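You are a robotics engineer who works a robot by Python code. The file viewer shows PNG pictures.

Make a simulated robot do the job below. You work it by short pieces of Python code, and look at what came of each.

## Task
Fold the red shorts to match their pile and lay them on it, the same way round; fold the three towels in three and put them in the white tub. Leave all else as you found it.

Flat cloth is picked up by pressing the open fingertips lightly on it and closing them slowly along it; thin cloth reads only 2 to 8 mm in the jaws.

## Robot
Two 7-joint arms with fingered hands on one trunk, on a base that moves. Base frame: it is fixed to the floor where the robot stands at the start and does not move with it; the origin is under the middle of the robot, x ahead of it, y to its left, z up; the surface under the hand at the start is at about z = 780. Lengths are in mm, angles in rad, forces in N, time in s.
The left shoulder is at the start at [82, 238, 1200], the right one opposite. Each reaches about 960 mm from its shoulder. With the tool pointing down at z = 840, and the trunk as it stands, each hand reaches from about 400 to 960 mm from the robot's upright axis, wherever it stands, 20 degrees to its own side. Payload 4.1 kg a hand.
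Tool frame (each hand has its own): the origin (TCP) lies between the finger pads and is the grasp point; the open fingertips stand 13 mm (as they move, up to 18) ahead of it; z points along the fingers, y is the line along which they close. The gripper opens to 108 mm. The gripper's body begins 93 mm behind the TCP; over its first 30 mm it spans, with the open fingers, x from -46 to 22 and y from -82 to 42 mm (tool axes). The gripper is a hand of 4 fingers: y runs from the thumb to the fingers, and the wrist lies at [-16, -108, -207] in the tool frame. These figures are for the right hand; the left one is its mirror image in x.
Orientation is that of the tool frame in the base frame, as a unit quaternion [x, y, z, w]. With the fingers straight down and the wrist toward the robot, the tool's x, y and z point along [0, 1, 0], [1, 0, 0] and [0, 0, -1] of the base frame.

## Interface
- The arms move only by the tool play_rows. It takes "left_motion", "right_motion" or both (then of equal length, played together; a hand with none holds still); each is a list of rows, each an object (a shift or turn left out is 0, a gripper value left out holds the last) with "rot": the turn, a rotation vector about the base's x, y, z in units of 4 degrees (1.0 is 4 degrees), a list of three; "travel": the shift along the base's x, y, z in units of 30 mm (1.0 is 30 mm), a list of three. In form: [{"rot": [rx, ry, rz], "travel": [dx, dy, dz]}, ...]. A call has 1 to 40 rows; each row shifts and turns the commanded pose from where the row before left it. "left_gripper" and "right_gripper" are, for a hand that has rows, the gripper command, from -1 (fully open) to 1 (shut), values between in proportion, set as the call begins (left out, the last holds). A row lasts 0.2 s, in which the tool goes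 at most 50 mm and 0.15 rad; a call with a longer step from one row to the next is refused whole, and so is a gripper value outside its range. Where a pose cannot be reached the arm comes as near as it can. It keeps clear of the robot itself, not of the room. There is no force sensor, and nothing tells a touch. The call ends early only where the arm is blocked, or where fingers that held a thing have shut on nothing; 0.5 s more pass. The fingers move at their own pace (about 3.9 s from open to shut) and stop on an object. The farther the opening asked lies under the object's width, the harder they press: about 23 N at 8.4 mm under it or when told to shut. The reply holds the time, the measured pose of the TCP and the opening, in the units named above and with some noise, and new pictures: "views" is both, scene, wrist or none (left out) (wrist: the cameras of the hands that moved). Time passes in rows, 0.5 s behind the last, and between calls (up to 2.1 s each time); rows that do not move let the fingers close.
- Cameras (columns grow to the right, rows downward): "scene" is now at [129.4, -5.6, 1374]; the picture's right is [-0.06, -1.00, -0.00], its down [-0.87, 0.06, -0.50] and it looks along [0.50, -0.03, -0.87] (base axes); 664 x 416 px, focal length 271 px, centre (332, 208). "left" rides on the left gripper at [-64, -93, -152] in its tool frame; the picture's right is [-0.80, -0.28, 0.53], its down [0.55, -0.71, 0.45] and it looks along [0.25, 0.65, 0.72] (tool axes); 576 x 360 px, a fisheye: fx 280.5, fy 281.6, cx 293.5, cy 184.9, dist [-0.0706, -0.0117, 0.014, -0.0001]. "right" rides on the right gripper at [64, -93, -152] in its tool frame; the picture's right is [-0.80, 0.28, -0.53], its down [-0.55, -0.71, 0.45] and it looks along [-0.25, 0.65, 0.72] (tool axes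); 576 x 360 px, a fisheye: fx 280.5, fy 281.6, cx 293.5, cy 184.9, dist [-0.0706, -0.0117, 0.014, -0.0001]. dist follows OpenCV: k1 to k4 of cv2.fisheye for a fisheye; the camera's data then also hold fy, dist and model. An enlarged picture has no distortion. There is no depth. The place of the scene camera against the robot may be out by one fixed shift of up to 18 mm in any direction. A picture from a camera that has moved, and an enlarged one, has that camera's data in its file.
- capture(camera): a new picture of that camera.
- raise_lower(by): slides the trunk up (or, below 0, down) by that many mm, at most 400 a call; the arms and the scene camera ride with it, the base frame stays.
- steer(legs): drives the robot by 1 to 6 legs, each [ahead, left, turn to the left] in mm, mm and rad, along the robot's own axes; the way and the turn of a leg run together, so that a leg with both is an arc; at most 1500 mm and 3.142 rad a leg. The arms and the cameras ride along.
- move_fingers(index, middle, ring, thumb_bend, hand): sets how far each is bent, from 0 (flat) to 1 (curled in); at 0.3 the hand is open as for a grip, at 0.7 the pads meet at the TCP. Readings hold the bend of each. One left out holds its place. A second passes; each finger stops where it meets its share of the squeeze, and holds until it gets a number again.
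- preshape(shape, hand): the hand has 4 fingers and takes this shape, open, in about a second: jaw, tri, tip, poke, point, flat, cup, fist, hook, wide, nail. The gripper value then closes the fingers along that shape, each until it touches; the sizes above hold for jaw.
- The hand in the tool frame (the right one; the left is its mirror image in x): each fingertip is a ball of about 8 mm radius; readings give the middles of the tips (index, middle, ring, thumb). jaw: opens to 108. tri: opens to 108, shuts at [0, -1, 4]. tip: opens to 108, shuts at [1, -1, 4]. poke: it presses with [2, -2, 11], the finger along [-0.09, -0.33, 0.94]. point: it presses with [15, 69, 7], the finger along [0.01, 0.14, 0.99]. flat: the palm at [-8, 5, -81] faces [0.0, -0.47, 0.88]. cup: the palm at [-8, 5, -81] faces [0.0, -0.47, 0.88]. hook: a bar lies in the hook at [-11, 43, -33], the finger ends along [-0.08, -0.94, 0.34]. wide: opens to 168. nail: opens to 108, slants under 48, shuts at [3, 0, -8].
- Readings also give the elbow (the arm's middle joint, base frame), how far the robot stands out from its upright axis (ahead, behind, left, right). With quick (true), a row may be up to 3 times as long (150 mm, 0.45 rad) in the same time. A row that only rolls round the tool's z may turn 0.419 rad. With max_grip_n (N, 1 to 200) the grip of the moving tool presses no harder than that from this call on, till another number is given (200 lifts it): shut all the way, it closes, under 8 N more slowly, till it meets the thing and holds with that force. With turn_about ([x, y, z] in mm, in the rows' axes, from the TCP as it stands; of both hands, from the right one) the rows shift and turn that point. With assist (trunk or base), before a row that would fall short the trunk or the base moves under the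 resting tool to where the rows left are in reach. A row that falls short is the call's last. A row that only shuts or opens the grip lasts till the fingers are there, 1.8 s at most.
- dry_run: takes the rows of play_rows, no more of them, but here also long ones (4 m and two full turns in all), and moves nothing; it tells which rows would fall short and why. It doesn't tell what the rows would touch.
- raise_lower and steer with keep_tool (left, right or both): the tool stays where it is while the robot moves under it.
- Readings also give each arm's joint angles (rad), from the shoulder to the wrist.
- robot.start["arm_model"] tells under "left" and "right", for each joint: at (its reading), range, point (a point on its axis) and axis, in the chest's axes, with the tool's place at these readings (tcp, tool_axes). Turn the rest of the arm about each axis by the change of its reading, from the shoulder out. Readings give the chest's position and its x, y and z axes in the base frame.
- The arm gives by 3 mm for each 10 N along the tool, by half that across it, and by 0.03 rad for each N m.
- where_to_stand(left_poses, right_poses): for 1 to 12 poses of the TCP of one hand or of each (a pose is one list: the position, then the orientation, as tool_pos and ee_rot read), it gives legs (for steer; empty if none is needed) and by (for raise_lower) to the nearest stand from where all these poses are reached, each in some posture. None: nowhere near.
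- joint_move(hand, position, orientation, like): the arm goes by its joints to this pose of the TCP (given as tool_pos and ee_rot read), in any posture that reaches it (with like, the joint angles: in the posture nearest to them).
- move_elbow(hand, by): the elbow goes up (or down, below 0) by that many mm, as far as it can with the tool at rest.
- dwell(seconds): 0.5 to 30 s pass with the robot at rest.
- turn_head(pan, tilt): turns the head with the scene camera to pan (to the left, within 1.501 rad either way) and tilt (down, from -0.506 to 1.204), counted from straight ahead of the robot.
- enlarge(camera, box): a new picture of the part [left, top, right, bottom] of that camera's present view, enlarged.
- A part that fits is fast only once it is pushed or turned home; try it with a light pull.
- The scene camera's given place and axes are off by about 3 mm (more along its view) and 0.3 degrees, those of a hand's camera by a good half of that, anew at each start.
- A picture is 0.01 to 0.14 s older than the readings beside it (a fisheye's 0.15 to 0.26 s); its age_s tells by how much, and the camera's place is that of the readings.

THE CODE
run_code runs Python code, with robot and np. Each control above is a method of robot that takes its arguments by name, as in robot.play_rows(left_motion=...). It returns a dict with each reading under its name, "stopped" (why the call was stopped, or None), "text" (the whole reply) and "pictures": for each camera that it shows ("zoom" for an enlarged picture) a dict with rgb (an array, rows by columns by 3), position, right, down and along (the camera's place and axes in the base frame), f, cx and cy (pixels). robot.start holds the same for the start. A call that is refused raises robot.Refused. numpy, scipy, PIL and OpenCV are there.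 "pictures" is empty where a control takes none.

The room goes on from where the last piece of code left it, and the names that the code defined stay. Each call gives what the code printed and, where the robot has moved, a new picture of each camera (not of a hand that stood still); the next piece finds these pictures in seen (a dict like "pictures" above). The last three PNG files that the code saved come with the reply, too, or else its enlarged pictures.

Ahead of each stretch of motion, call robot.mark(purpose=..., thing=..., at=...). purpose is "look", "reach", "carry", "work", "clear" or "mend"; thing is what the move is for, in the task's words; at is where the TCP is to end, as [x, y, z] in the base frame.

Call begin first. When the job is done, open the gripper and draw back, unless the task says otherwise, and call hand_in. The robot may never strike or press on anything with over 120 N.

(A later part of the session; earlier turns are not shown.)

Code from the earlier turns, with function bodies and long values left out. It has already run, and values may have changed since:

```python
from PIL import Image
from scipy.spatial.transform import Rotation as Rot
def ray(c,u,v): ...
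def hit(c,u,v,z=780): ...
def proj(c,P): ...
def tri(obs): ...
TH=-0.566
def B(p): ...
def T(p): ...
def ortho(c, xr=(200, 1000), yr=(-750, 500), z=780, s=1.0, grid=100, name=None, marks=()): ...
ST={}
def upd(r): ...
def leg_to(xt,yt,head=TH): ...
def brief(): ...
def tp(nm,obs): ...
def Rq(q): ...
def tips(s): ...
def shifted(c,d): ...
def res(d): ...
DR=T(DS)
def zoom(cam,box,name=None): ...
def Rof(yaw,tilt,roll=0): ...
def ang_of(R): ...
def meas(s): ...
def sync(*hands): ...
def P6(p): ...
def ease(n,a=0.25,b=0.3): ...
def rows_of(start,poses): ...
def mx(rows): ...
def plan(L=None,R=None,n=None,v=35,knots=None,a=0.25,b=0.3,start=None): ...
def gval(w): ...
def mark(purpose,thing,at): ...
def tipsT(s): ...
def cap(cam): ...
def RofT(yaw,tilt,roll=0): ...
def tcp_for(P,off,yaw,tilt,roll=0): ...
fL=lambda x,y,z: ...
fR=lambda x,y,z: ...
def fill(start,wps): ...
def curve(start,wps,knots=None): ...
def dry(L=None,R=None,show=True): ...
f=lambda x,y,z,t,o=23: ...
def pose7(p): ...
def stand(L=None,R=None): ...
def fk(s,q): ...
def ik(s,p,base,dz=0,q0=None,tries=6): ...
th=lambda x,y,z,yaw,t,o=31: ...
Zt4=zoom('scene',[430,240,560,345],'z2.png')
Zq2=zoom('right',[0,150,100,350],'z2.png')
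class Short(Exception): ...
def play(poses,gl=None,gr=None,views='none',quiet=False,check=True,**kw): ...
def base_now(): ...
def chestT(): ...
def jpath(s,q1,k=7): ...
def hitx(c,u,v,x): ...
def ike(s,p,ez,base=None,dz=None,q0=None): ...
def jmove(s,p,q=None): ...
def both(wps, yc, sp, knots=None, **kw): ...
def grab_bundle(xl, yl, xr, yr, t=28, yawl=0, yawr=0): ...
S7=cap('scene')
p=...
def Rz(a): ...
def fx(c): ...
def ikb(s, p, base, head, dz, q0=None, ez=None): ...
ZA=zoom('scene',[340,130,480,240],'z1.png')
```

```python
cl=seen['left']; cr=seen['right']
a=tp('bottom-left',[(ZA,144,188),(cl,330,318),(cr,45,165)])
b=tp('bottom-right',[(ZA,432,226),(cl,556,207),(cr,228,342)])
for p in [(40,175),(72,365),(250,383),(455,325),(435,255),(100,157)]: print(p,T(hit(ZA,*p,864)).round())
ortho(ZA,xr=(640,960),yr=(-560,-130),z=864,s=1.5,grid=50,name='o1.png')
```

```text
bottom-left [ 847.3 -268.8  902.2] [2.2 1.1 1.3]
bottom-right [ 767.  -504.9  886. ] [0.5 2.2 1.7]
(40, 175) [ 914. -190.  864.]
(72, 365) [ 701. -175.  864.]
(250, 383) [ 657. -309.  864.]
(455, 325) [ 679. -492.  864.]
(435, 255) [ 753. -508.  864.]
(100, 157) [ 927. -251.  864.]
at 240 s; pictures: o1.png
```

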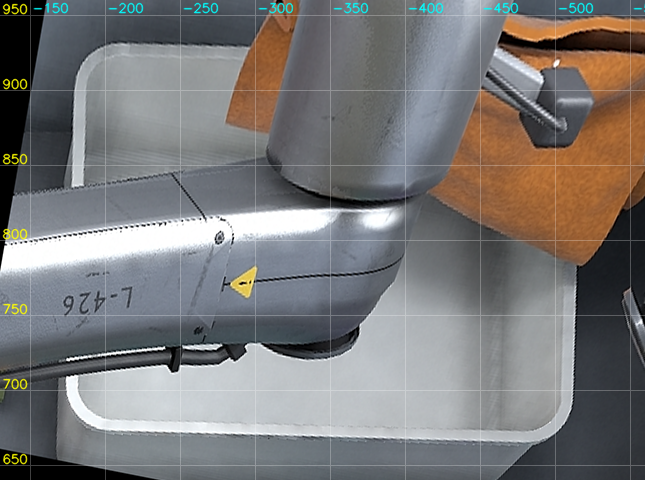

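```python
def tub_path(wps,sp=190,yc=-345,yaw=-4):
    L=[(x+2.5,yc+sp/2,z,yaw,t,0) for x,z,t in wps]; R=[(x-2.5,yc-sp/2,z,yaw,t,0) for x,z,t in wps]
    return L,R
L,R=tub_path([(865,985,27),(890,930,28),(885,900,27),(848,857,23),(799,809,20)])
r=play(plan(L=L,R=R,v=22,a=0.15,b=0.3)); brief()
a=zoom('left',[240,130,460,350]); b=zoom('right',[130,130,350,350])
Image.fromarray(np.hstack([a['rgb'],b['rgb']])).save('z2.png')
```

```text
left n 21 t 245.2 cmd [ 801.5 -250.   809.    -4.    20.     0. ] err [ 0.2  1.   0.3  0.2  0.1 -0.1] w 0.0 tips [[-9.4, 2.1, 4.7], [9.3, 6.9, 5.7], [-1.4, -12.3, 3.1]]
right n 21 t 245.2 cmd [ 796.5 -440.   809.    -4.    20.     0. ] err [ 0.4  0.4  1.8  0.1 -0.1  0. ] w 0.0 tips [[10.3, 4.1, 6.1], [-12.9, 6.1, 5.5], [-0.5, -13.1, 3.7]]
t 245.2 stopped None base(T) [114. -15.] head -0.191 chest z 1355.0
left T [ 801.7 -249.   809.3] w 0.0 elbow [ 516.   54. 1134.] q [1.009, -0.028, -1.815, 0.768, 0.096, -1.023, 2.08]
right T [ 796.9 -439.6  810.8] w 0.0 elbow [ 292. -447. 1051.] q [0.424, 0.482, -0.639, 1.136, -0.038, -0.382, 0.834]
at 245 s; pictures: scene, right, left, z2.png
```

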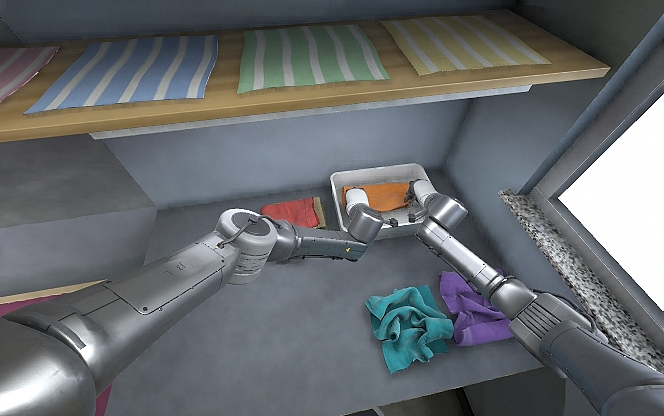

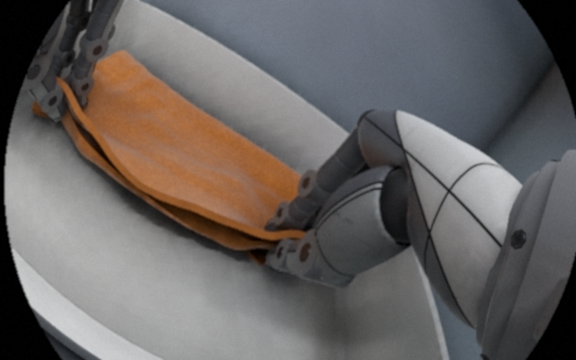

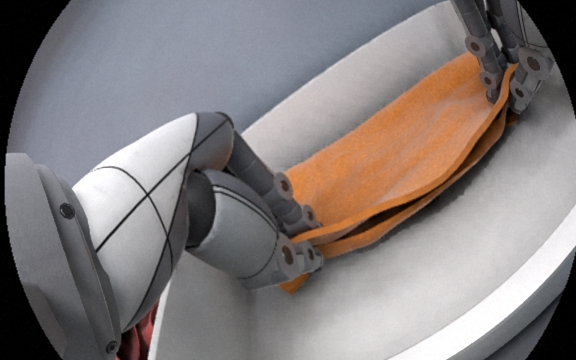

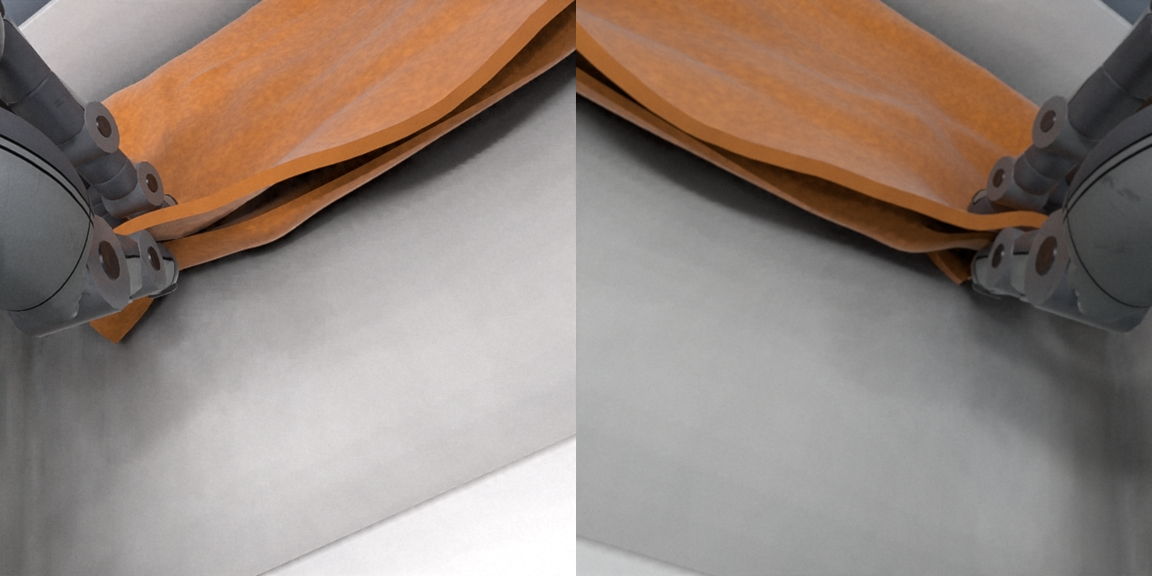

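```python
mark('clear','the orange towel in the white tub',(740,-345,930))
L,R=tub_path([(796,813,16)]); p1=plan(L=L,R=R,n=5,a=0.3,b=0); st={s:p1[s][-1] for s in p1}
L,R=tub_path([(778,817,8),(763,822,3),(762,870,3),(745,930,5)]); p2=plan(L=L,R=R,v=22,knots=[0,0.25,0.45,0.72,1],a=0.1,start=st)
r=play({s:np.vstack([p1[s],p2[s]]) for s in p1},gl=26,gr=26); brief()
a=zoom('left',[270,90,530,350]); b=zoom('right',[60,90,320,350])
Image.fromarray(np.hstack([a['rgb'],b['rgb']])).save('z2.png')
Zt8=zoom('scene',[355,275,475,380],'z1.png')
Zp8=zoom('scene',[430,260,550,355],'z3.png')
```

```text
left n 17 t 249.1 cmd [ 747.5 -250.   930.    -4.     5.     0. ] err [ 0.2  1.6  0.7  0.1 -0.  -0.1] w 26.4 tips [[-9.0, 21.3, 3.7], [10.5, 20.2, 4.6], [0.5, -22.5, 2.7]]
right n 17 t 249.1 cmd [ 742.5 -440.   930.    -4.     5.     0. ] err [-0.2  0.2  0.1 -0.2 -0.2  0. ] w 27.2 tips [[8.3, 21.5, 4.0], [-10.3, 20.7, 3.5], [-1.3, -21.7, 3.1]]
t 249.1 stopped None base(T) [114. -15.] head -0.191 chest z 1354.1
left T [ 747.7 -248.4  930.7] w 26.4 elbow [ 584.  109. 1207.] q [1.173, 0.206, -1.578, 1.407, 0.442, -1.361, 1.841]
right T [ 742.3 -439.8  930.1] w 27.2 elbow [ 290. -553. 1143.] q [0.545, 0.845, -0.815, 1.693, 0.45, -0.932, 0.838]
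at 249 s; pictures: scene, right, left, z2.png, z1.png, z3.png
```

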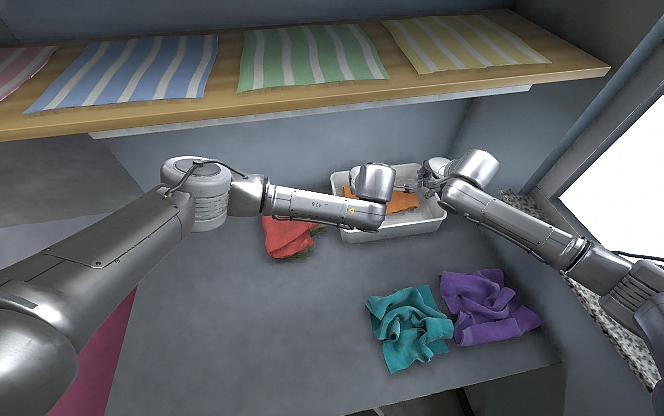

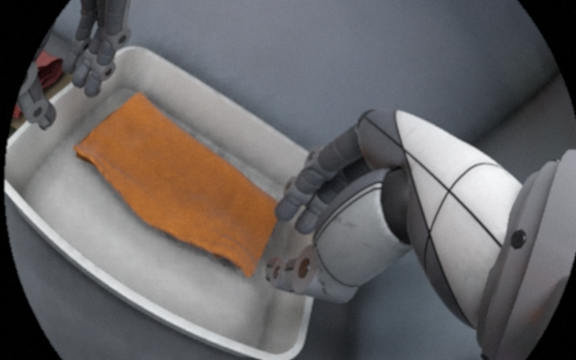

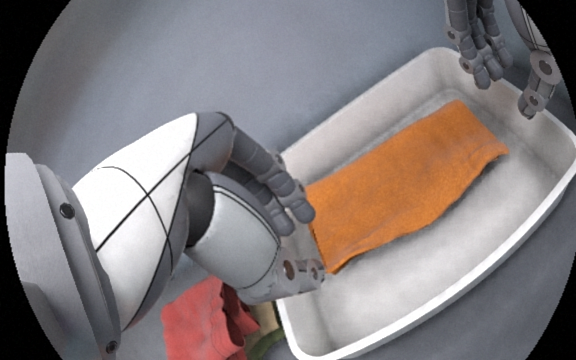

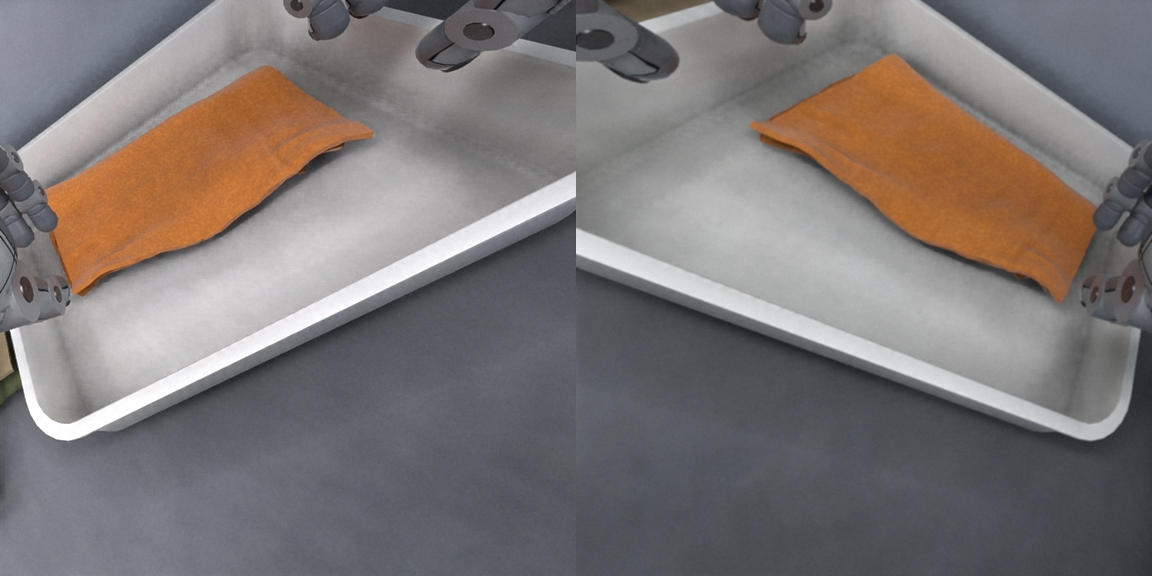

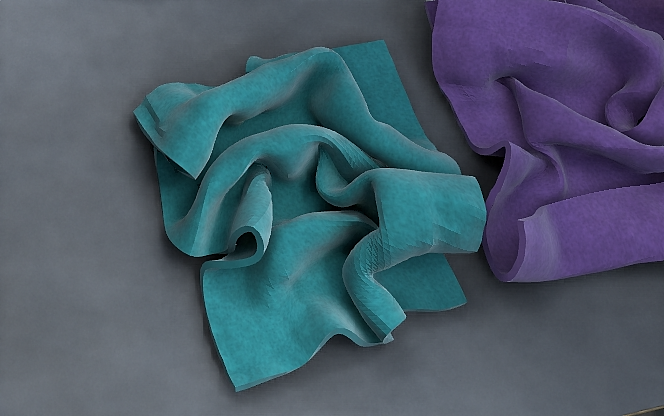

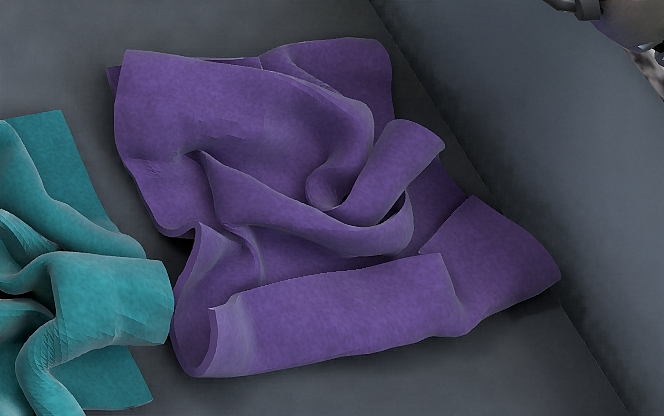

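```python
Zt9=zoom('scene',[362,282,458,376])
def up(c,box,s,name,gamma=0.8):
    im=c['rgb'][box[1]:box[3],box[0]:box[2]]
    im=(255*(im/255.)**gamma).astype(np.uint8)
    Image.fromarray(im).resize((int((box[2]-box[0])*s),int((box[3]-box[1])*s)),Image.LANCZOS).save(name)
up(Zt9,(100,0,564,416),2.2,'z1.png')
up(Zt4,(90,30,570,400),2.2,'z2.png')
up(Zq2,(80,300,300,490),4.5,'z3.png')
```

```text
at 249 s; pictures: z1.png, z2.png, z3.png
```

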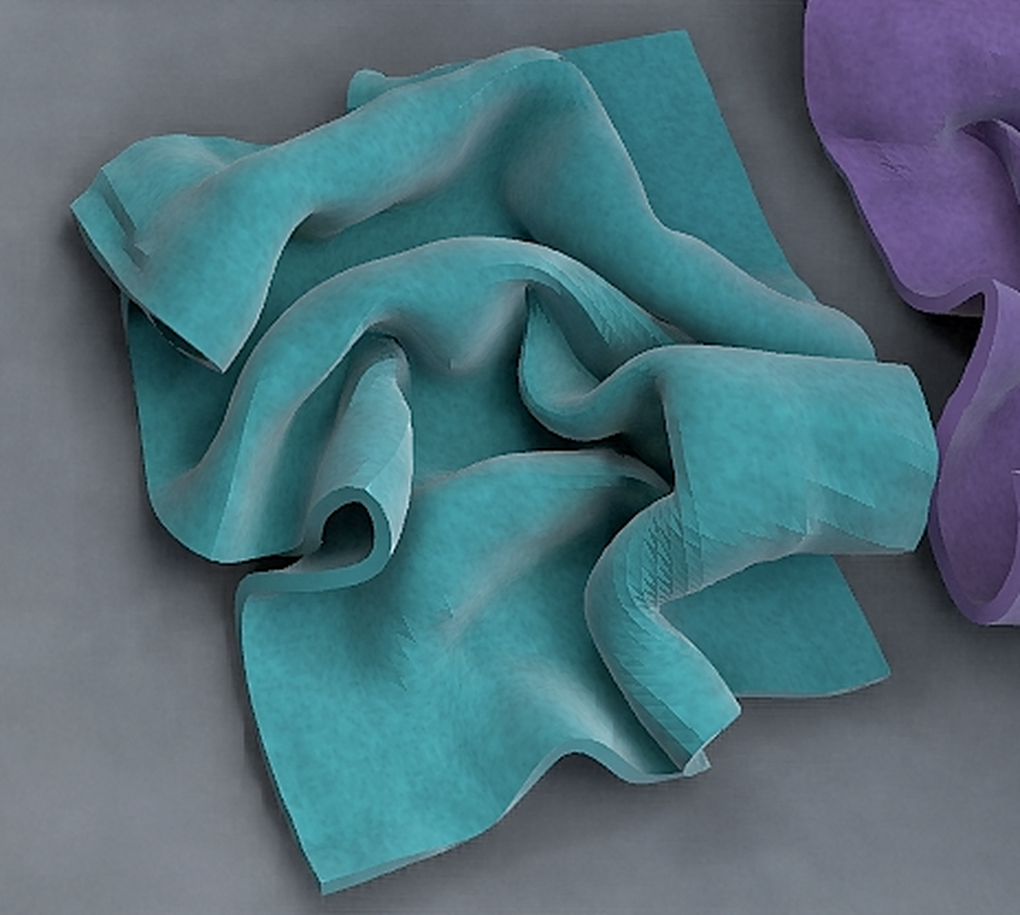

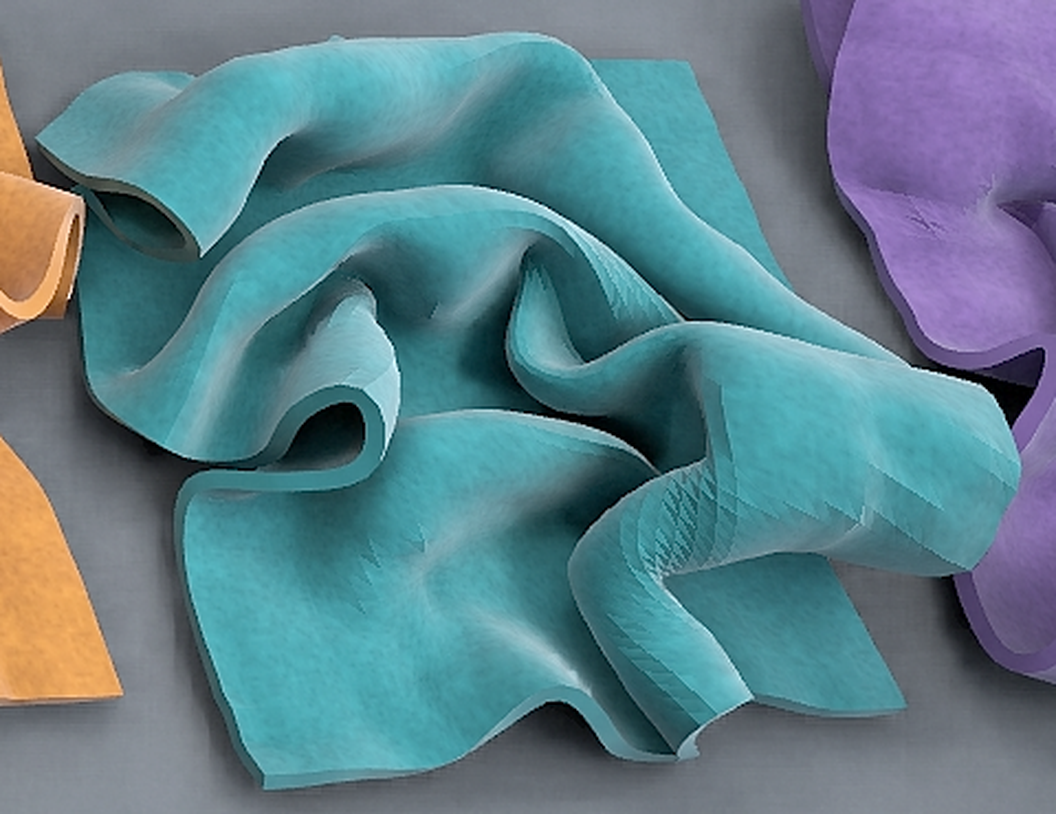

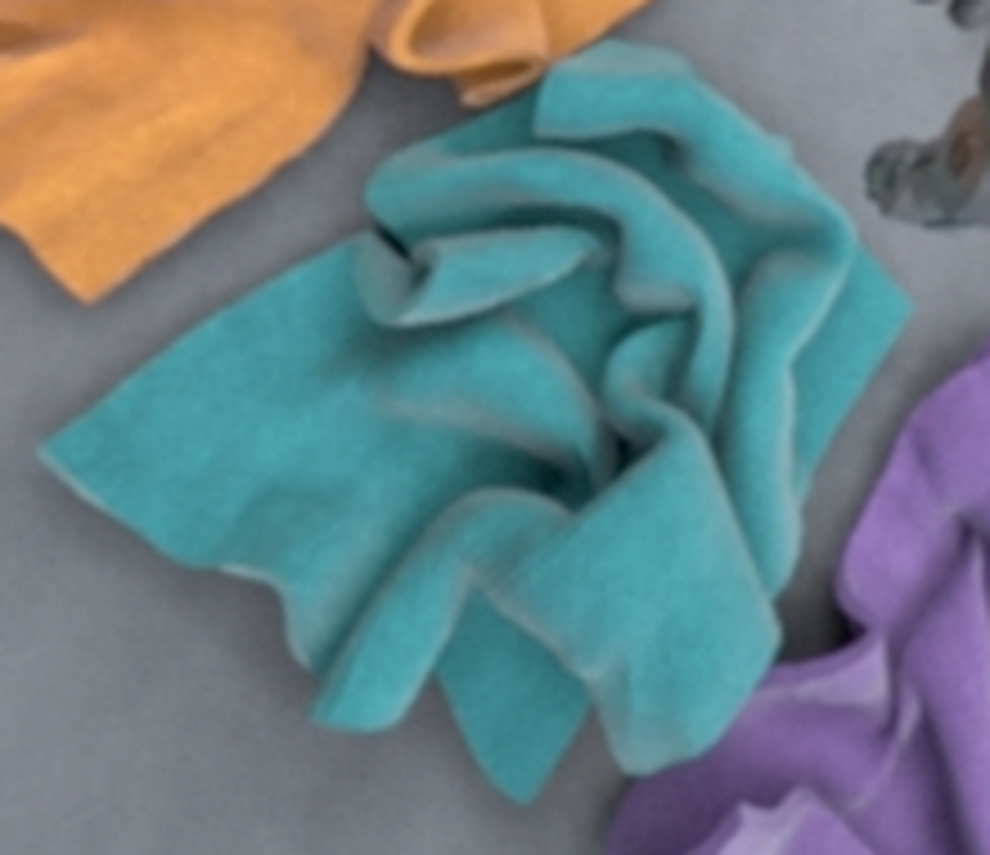

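```python
mark('reach','the teal towel',(350,-290,795))
r=upd(robot.steer(legs=[leg_to(-110,-20)])); sync(); brief()
ZA=zoom('scene',[372,222,472,305],'z1.png')
```

```text
t 251.4 stopped None base(T) [-109.  -22.] head 0.002 chest z 1354.1
left T [ 559.9 -128.   929.9] w 26.4 elbow [ 331.  191. 1207.] q [1.173, 0.206, -1.578, 1.405, 0.442, -1.36, 1.841]
right T [ 590.7 -317.2  929.4] w 27.2 elbow [ 167. -513. 1143.] q [0.546, 0.843, -0.815, 1.691, 0.45, -0.932, 0.836]
at 251 s; pictures: scene, right, left, z1.png
```

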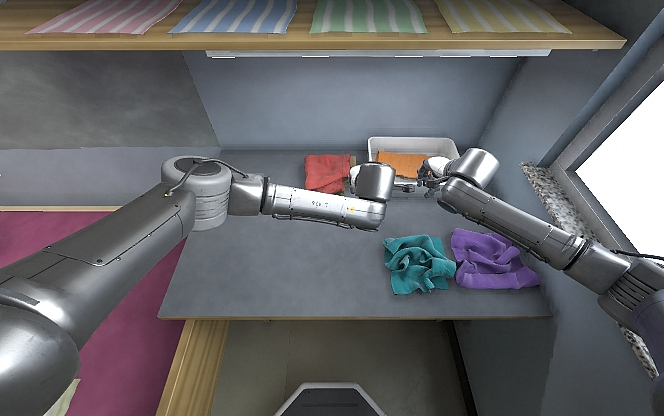

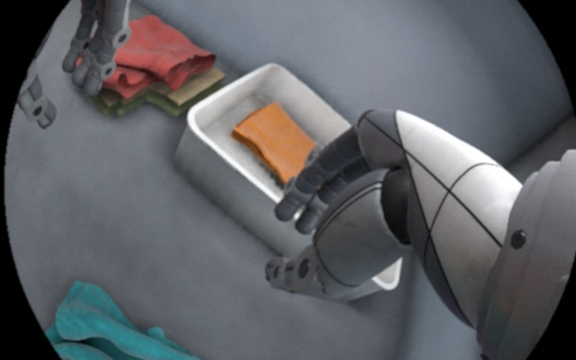

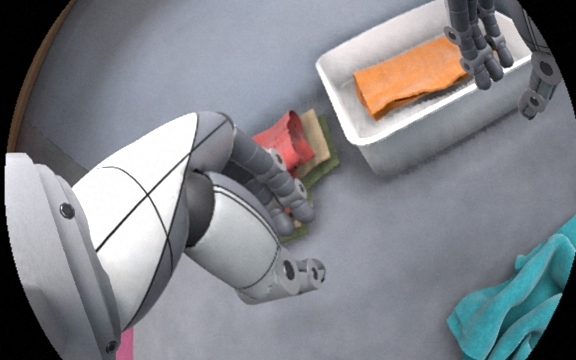

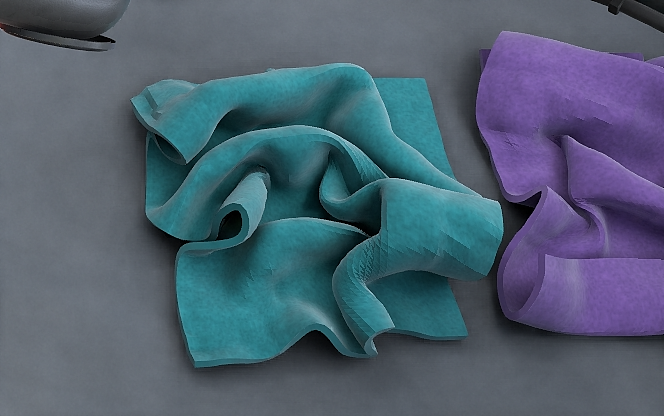

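```python
ZAt=ZA
tp('near-left',[(ZA,194,362),(Zt4,209,383),(Zt8,236,386),(Zq2,89,401)])
tp('near-right',[(ZA,468,335),(Zt4,501,351),(Zt8,466,302),(Zq2,196,478)])
tp('near edge 1',[(ZA,262,360),(Zt4,292,373),(Zt8,300,364)])
tp('arch',[(ZA,314,324),(Zt4,343,343),(Zt8,338,335)])
tp('pleat',[(ZA,394,326),(Zt4,432,347),(Zt8,406,315)])
tp('overhang right near',[(ZA,487,277),(Zt4,531,289),(Zt8,478,252)])
tp('left loop',[(ZA,178,252),(Zt4,172,253),(Zt8,202,265)])
ortho(ZA,xr=(290,540),yr=(-420,-150),z=788,s=3,grid=20,name='o1.png')
bs,dz=base_now()
for s,p in (('left',(338,-232,793,-18,6,0)),('right',(366,-342,793,18,10,0))):
    e,q,el,w=ikb(s,p,bs,0,dz); print(s,int(e),q,el.round(),w.round())
dry(L=[(400,-200,900,-10,5),(338,-232,830,-18,6),(338,-232,793),(430,-150,1000,-8,15),(540,72,1235,0,30)],R=[(420,-335,900,10,5),(366,-342,830,18,10),(366,-342,793),(430,-330,1000,8,15),(540,-118,1235,0,30)])
```

```text
near-left [ 315.1 -211.3  796.7] [0.9 2.2 1.2 2. ]
near-right [ 331.6 -367.9  794. ] [0.8 1.7 1.4 0.5]
near edge 1 [ 318.6 -251.7  797.3] [3.5 2.7 2.2]
arch [ 328.7 -274.9  816.8] [0.6 2.7 2.9]
pleat [ 330.1 -322.   810.2] [0.6 0.9 1.4]
overhang right near [ 353.4 -375.2  824. ] [0.1 1.9 1.9]
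left loop [ 383.8 -212.6  790.4] [0.6 0.8 1.4]
left 0 [ 0.94 -0.02 -1.92  1.42  0.09 -1.26  1.93] [ 263.  135. 1113.] [ 220. -177.  988.]
right 0 [-0.1   0.88 -0.73  1.84 -0.05 -0.47  0.86] [ -46. -546. 1095.] [ 236. -401.  978.]
every row is in reach
at 251 s; pictures: scene, o1.png
```

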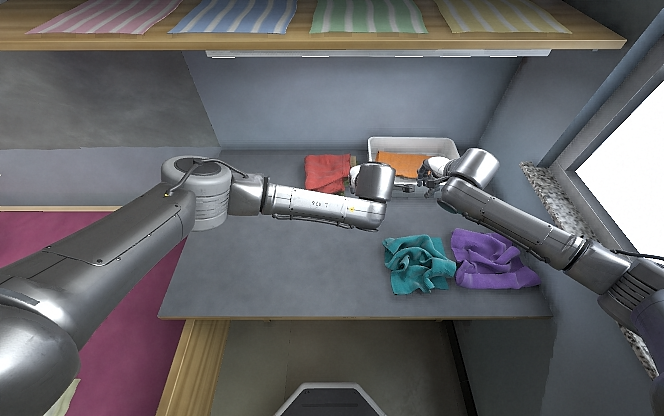

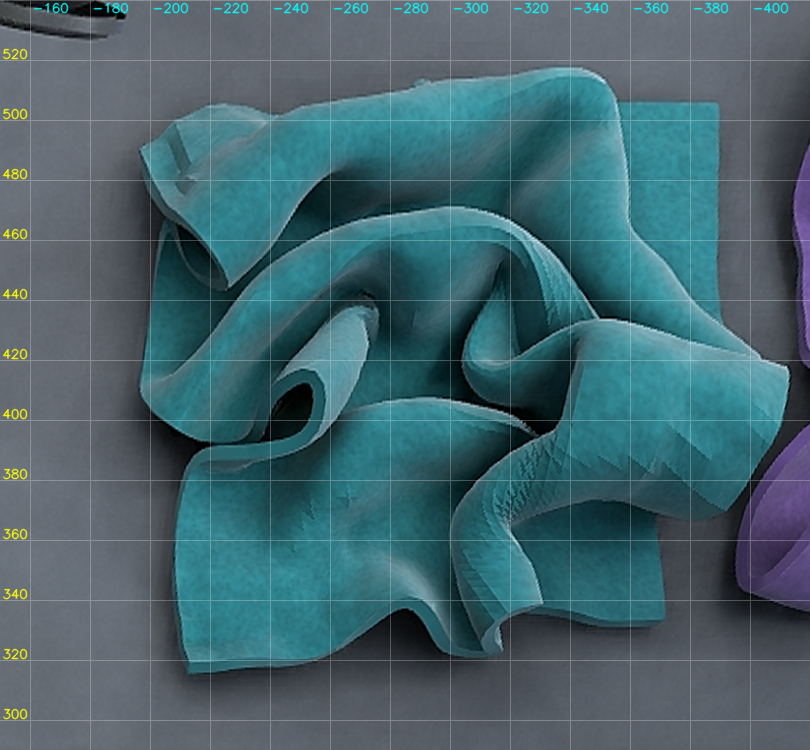

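```python
GL=np.r_[333,-237,792.5,-20,6,0]; GR=np.r_[342,-346,793,20,9,0]
r=play(plan(L=[(400,-195,900,-12,5,0),(335,-230,850,-19,6,0),GL+[0,0,30,0,0,0]],R=[(420,-340,905,12,5,0),(330,-350,858,19,8,0),GR+[-17,-6,28,0,0,0]],v=34,knots=[0,0.55,0.87,1],b=0.45),gl=34,gr=26); brief()
cl=cap('left'); cr=cap('right')
a=ortho(cl,xr=(270,420),yr=(-310,-160),z=790,s=4,grid=20,marks=tipsT('left'))
b=ortho(cr,xr=(270,420),yr=(-420,-270),z=790,s=4,grid=20,marks=tipsT('right'))
Image.fromarray(np.hstack([a,b])).save('o1.png')
```

```text
left n 16 t 255.0 cmd [ 333.  -237.   822.5  -20.     6.     0. ] err [-0.2  0.4  1.   0.2  0.   0.2] w 32.8 tips [[-9.1, 25.4, 3.8], [9.1, 25.2, 4.2], [2.9, -26.7, 2.6]]
right n 16 t 255.0 cmd [ 325. -352.  821.   20.    9.    0.] err [-1.1  0.2  0.3 -0.2  0.1  0. ] w 27.2 tips [[8.3, 21.5, 4.0], [-10.3, 20.7, 3.5], [-1.3, -21.7, 3.1]]
t 255.0 stopped None base(T) [-108.  -22.] head 0.002 chest z 1354.3
left T [ 332.8 -236.6  823.5] w 32.8 elbow [ 273.  140. 1127.] q [0.988, 0.003, -1.885, 1.52, 0.119, -1.318, 1.897]
right T [ 323.9 -351.8  821.3] w 27.2 elbow [ -81. -568. 1126.] q [-0.201, 0.979, -0.684, 1.993, -0.033, -0.49, 0.84]
at 255 s; pictures: scene, right, left, o1.png
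```

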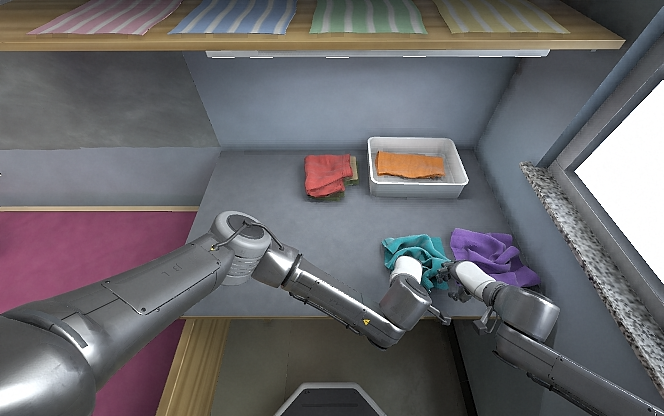

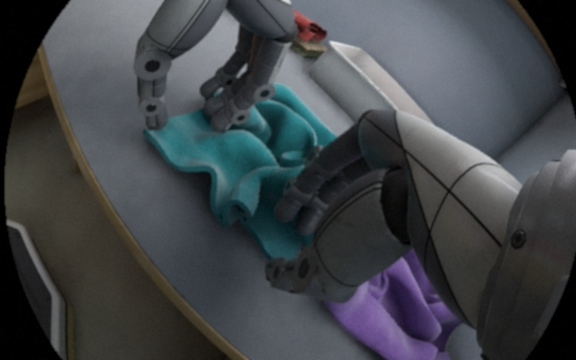

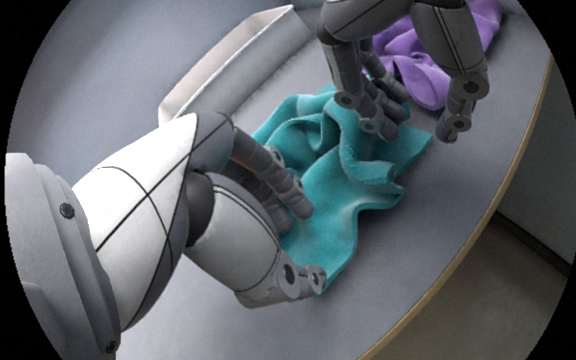

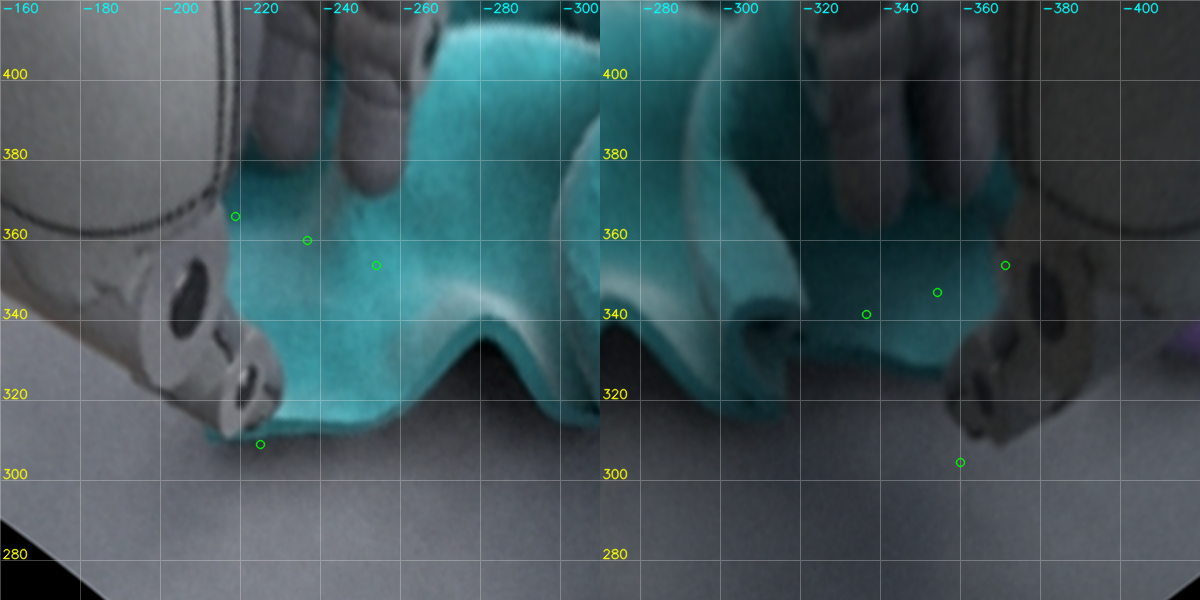

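```python
GL=np.r_[326,-237,792.5,-20,6,0]; GR=np.r_[338,-348,793,20,9,0]
r=play(plan(L=[GL+[0,0,12,0,0,0],GL],R=[GR+[-10,-3,9,0,0,0],GR],n=5,a=0.1,b=0.6))
mark('work','spread the teal towel',(540,-40,1235))
r=play(plan(L=[GL+[0,0,0.5,0,0,0]],R=[GR+[0,0,0.5,0,0,0]],n=8),gl=0,gr=0)
r=play(plan(L=[(325,-222,825,-17,7,0),(340,-195,875,-12,9,0)],R=[(328,-350,822,17,9,0),(340,-350,875,12,9,0)],v=18,b=0.15))
a=zoom('left',[240,150,440,350]); b=zoom('right',[150,150,350,350])
Image.fromarray(np.hstack([a['rgb'],b['rgb']])).save('z2.png')
```

```text
left n 5 t 256.5 cmd [ 326.  -237.   792.5  -20.     6.     0. ] err [-1.3  0.4  3.4  0.1 -0.1  0.2] w 33.2 tips [[-9.1, 25.4, 3.8], [9.1, 25.2, 4.2], [2.1, -25.3, 2.3]]
right n 5 t 256.5 cmd [ 338. -348.  793.   20.    9.    0.] err [-2.2  0.6  4.8 -0.2 -0.2 -0. ] w 27.6 tips [[8.3, 21.5, 4.0], [-10.6, 20.7, 3.9], [-1.6, -25.4, 4.2]]
left n 8 t 260.4 cmd [ 326. -237.  793.  -20.    6.    0.] err [-0.7 -0.1  3.6  0.1  0.1  0.2] w 0.0 tips [[-9.1, 1.6, 5.1], [7.4, 8.1, 4.7], [-1.3, -10.6, 3.7]]
right n 8 t 260.4 cmd [ 338.  -348.   793.5   20.     9.     0. ] err [-0.5  0.8  1.4 -0.2  0.2 -0. ] w 0.0 tips [[9.1, 4.1, 4.5], [-9.0, -2.8, 2.4], [2.0, -3.1, 3.6]]
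left n 7 t 263.1 cmd [ 340. -195.  875.  -12.    9.    0.] err [0.4 0.3 0.3 0.1 0.1 0.1] w 0.0 tips [[-9.4, 1.7, 3.9], [7.2, 8.4, 5.9], [-1.1, -9.1, 4.2]]
right n 7 t 263.1 cmd [ 340. -350.  875.   12.    9.    0.] err [ 0.2 -0.2  0.1  0.2 -0.1  0.2] w 0.0 tips [[9.8, 6.0, 5.4], [-10.0, 1.8, 2.7], [2.3, -3.8, 2.8]]
at 263 s; pictures: scene, right, left, z2.png
```

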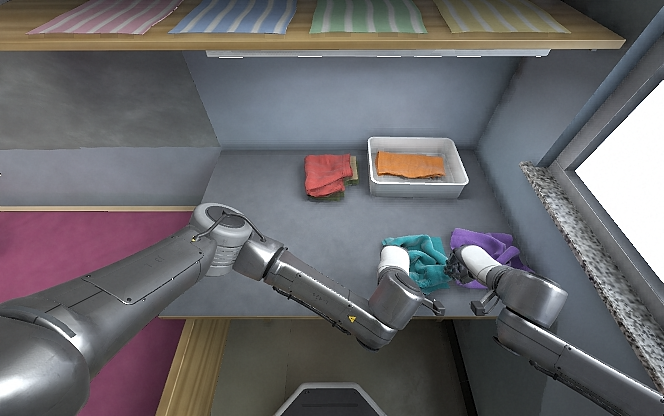

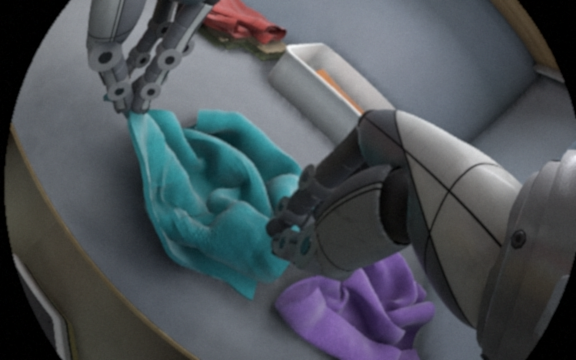

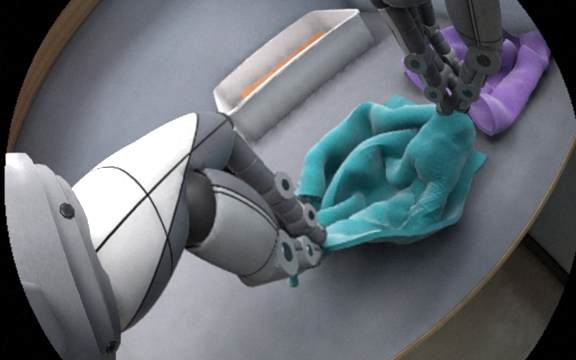

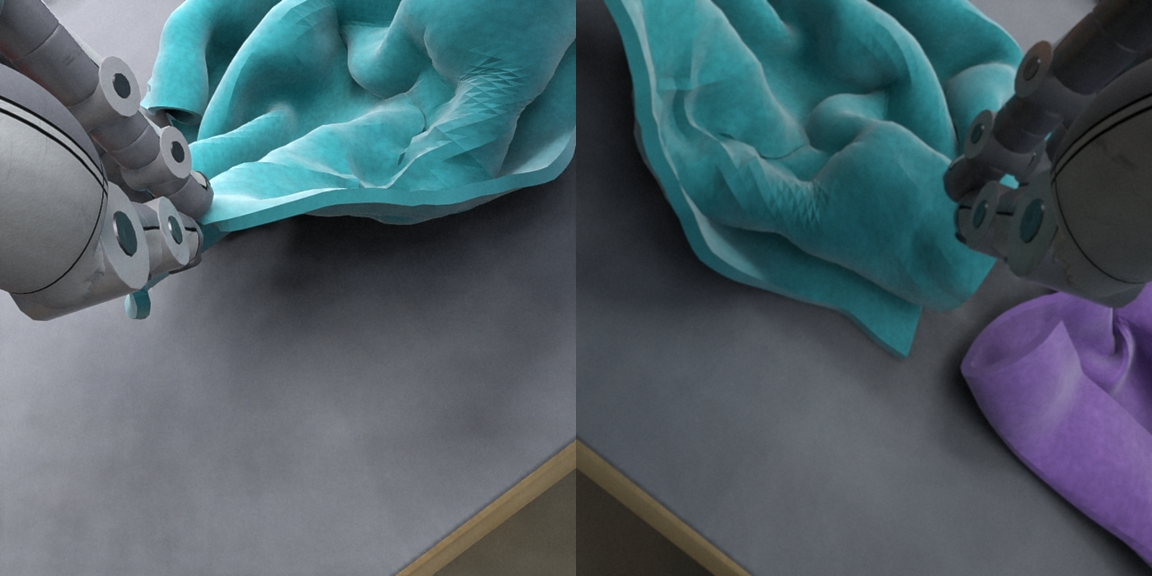

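```python
cl=seen['left']; cr=seen['right']
ZL=zoom('left',[400,100,520,240],'z1.png'); ZR=b
tp('corner',[(ZR,329,356),(cl,486,153)])
a=ortho(cr,xr=(270,440),yr=(-420,-250),z=788,s=4,grid=20)
b2=ortho(cl,xr=(270,440),yr=(-420,-250),z=788,s=4,grid=20)
Image.fromarray(np.hstack([b2,a])).save('o1.png')
```

```text
corner [ 330.9 -372.2  792.2] [0. 0.]
at 263 s; pictures: z1.png, o1.png
```

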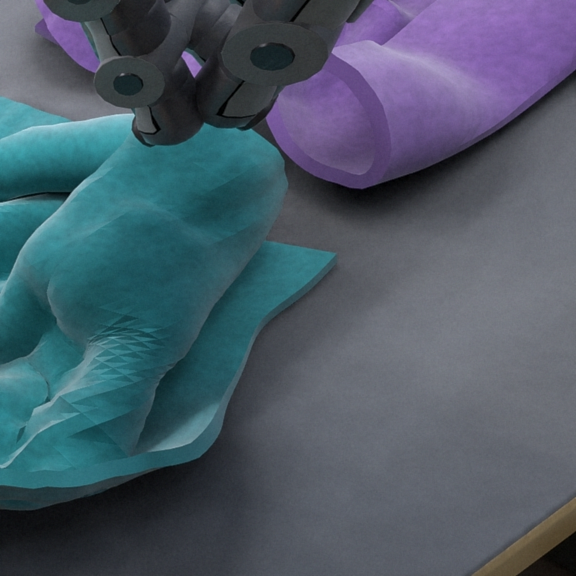

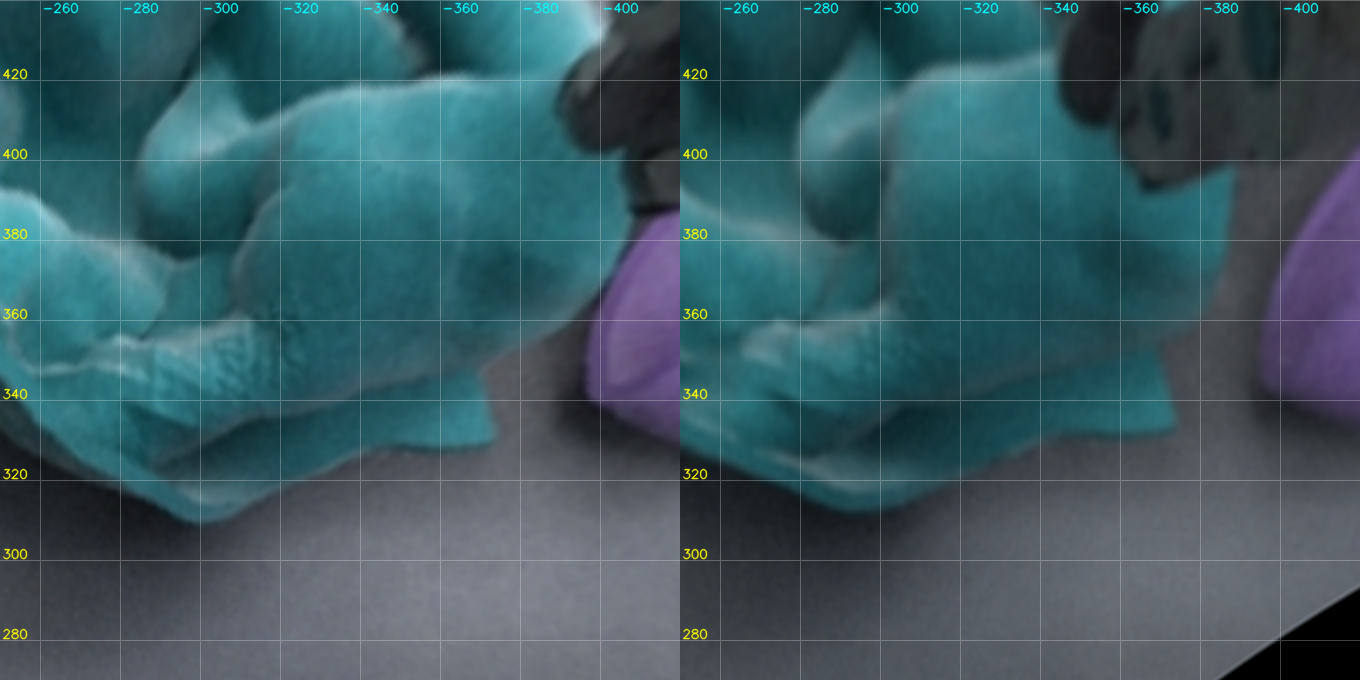

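```python
mark('mend','the second corner of the teal towel',(335,-345,795))
r=play(plan(L=[(352,-180,920,-10,10,0),(365,-175,965,-8,12,0)],R=[(325,-352,868,14,8,0),(312,-355,860,15,6,0)],v=16,knots=[0,0.5,1]),gr=38)
cl=cap('left'); cr=cap('right')
ZL=zoom('left',[370,170,570,360],'z1.png'); ZR=zoom('right',[130,130,340,340],'z2.png')
```

```text
left n 8 t 265.3 cmd [ 365. -175.  965.   -8.   12.    0.] err [ 0.1 -0.   0.7 -0.1  0.1 -0. ] w 0.0 tips [[-9.4, 1.7, 3.9], [7.4, 6.5, 5.8], [-0.5, -8.2, 2.6]]
right n 8 t 265.3 cmd [ 312. -355.  860.   15.    6.    0.] err [-0.  -0.1  0.6 -0.   0.4  0.2] w 37.2 tips [[9.8, 26.6, 5.1], [-9.7, 27.2, 5.5], [-1.9, -27.7, 2.6]]
at 265 s; pictures: scene, right, left, z1.png, z2.png
```

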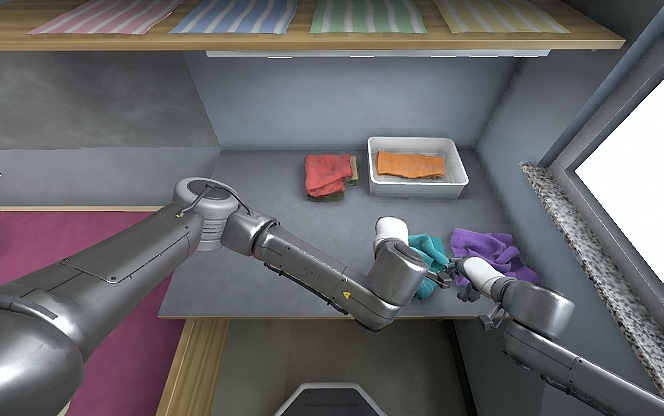

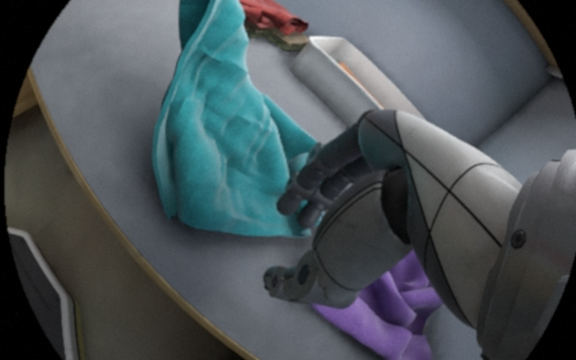

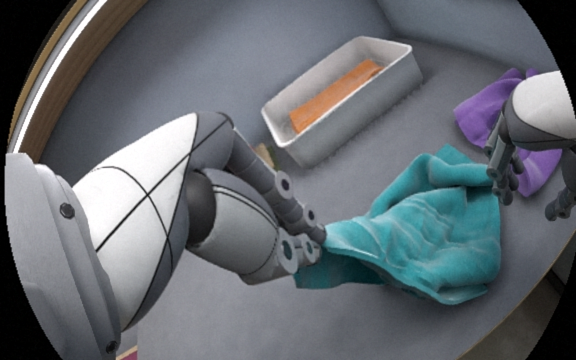

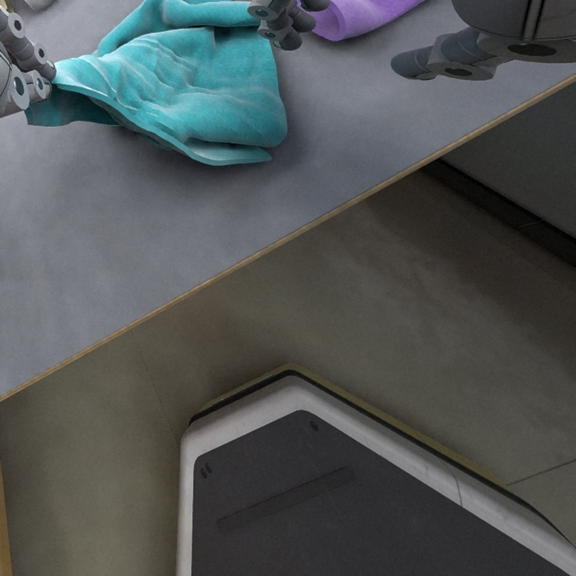

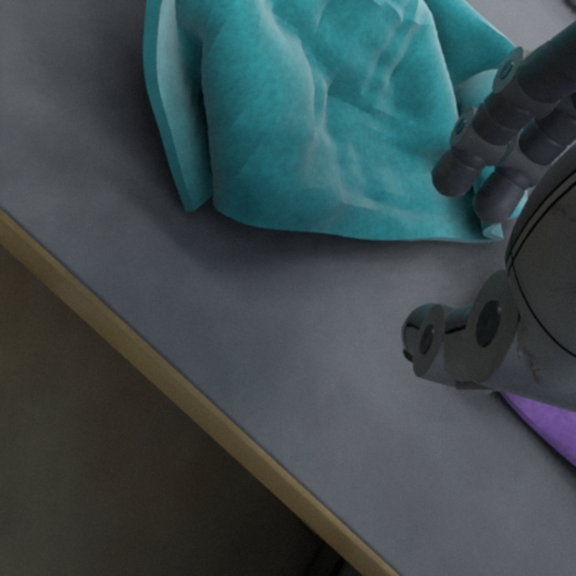

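```python
ZL2=zoom('left',[400,215,520,325],'z1.png'); ZR2=zoom('right',[135,110,265,245],'z2.png')
ZA=zoom('scene',[385,240,465,310],'z3.png')
tp('corner',[(ZL,271,157),(ZR,191,210)])
def epi(c1,p1,c2,poly):
    # best match of p1's ray with a polyline in c2
    best=None
    for a,b in zip(poly[:-1],poly[1:]):
        for u in np.linspace(0,1,21):
            q=np.array(a)*(1-u)+np.array(b)*u; P,e=tri([(c1,*p1),(c2,*q)])
            if best is None or e[0]<best[0]: best=(e[0],T(P).round(),q.round())
    return best
poly=[(191,210),(172,165),(155,115),(145,60),(147,0)]
for p in [(245,162),(215,165),(190,156),(165,140)]: print(p,epi(ZL,p,ZR,poly))
```

```text
corner [ 294.8 -279.5  792.8] [0.1 0.1]
(245, 162) (0.013210145551796258, array([ 281., -249.,  884.]), array([147.,   0.]))
(215, 165) (0.5372377109585665, array([ 300., -239.,  835.]), array([145.,  60.]))
(190, 156) (0.016242801967170095, array([ 352., -233.,  704.]), array([170., 160.]))
(165, 140) (6.152034842536185, array([ 329., -218.,  830.]), array([147.,   0.]))
at 265 s; pictures: z1.png, z2.png, z3.png
```

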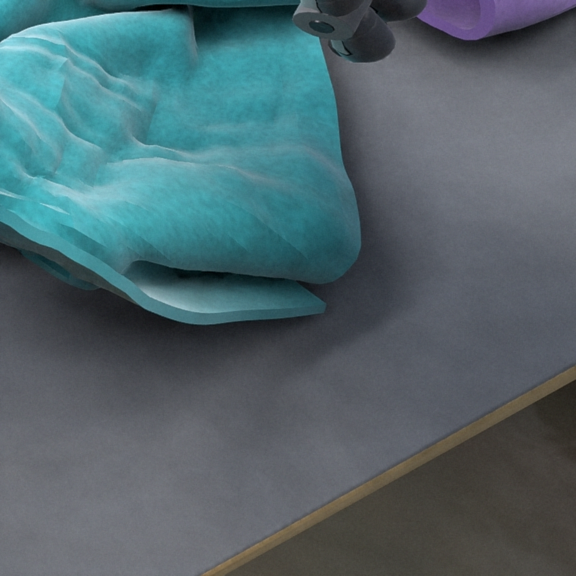

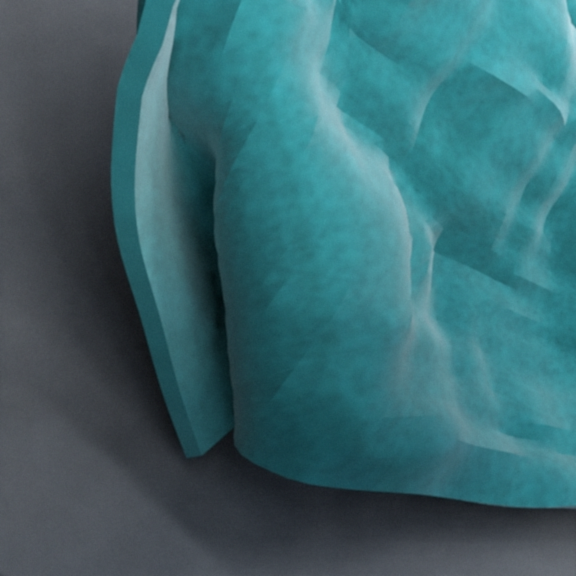

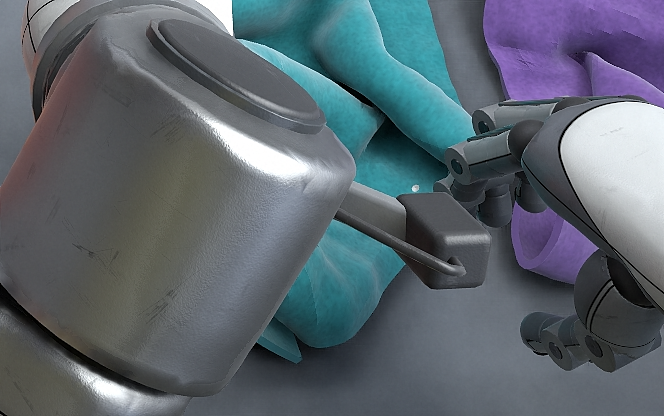

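```python
tp('corner',[(ZL2,325,305),(ZR2,200,456),(ZA,300,362)])
tp('kink',[(ZL2,197,313),(ZR2,137,225)])
tp('valley',[(ZL2,135,262),(ZR2,170,115)])
tp('bulge end',[(ZL2,335,280),(ZR2,245,462),(ZA,320,348)])
polyR=[(200,456),(165,335),(137,230),(137,160),(150,80),(178,0)]
for p in [(270,309),(230,312),(197,313),(160,300),(120,273)]: print(p,epi(ZL2,p,ZR2,polyR))
ortho(ZL2,xr=(260,380),yr=(-330,-190),z=797,s=5,grid=20,name='o1.png')
ortho(ZR2,xr=(260,380),yr=(-330,-190),z=797,s=5,grid=20,name='o2.png')
```

```text
corner [ 296.1 -279.8  791.3] [1.3 0.3 1.3]
kink [ 304.5 -242.3  824.6] [0.4 0.4]
valley [ 318.3 -235.2  843.4] [2.9 2.9]
bulge end [ 299.4 -287.9  797.7] [1.5 0.7 2.1]
(270, 309) (0.01433480977657449, array([ 283., -253.,  874.]), array([140., 140.]))
(230, 312) (0.006222670909992881, array([ 295., -248.,  844.]), array([137., 209.]))
(197, 313) (0.3789483701433092, array([ 305., -242.,  823.]), array([137., 230.]))
(160, 300) (0.021972691048387196, array([ 333., -239.,  756.]), array([162., 324.]))
(120, 273) (0.03324715749931689, array([ 313., -230.,  864.]), array([170.,  24.]))
at 265 s; pictures: o1.png, o2.png
```

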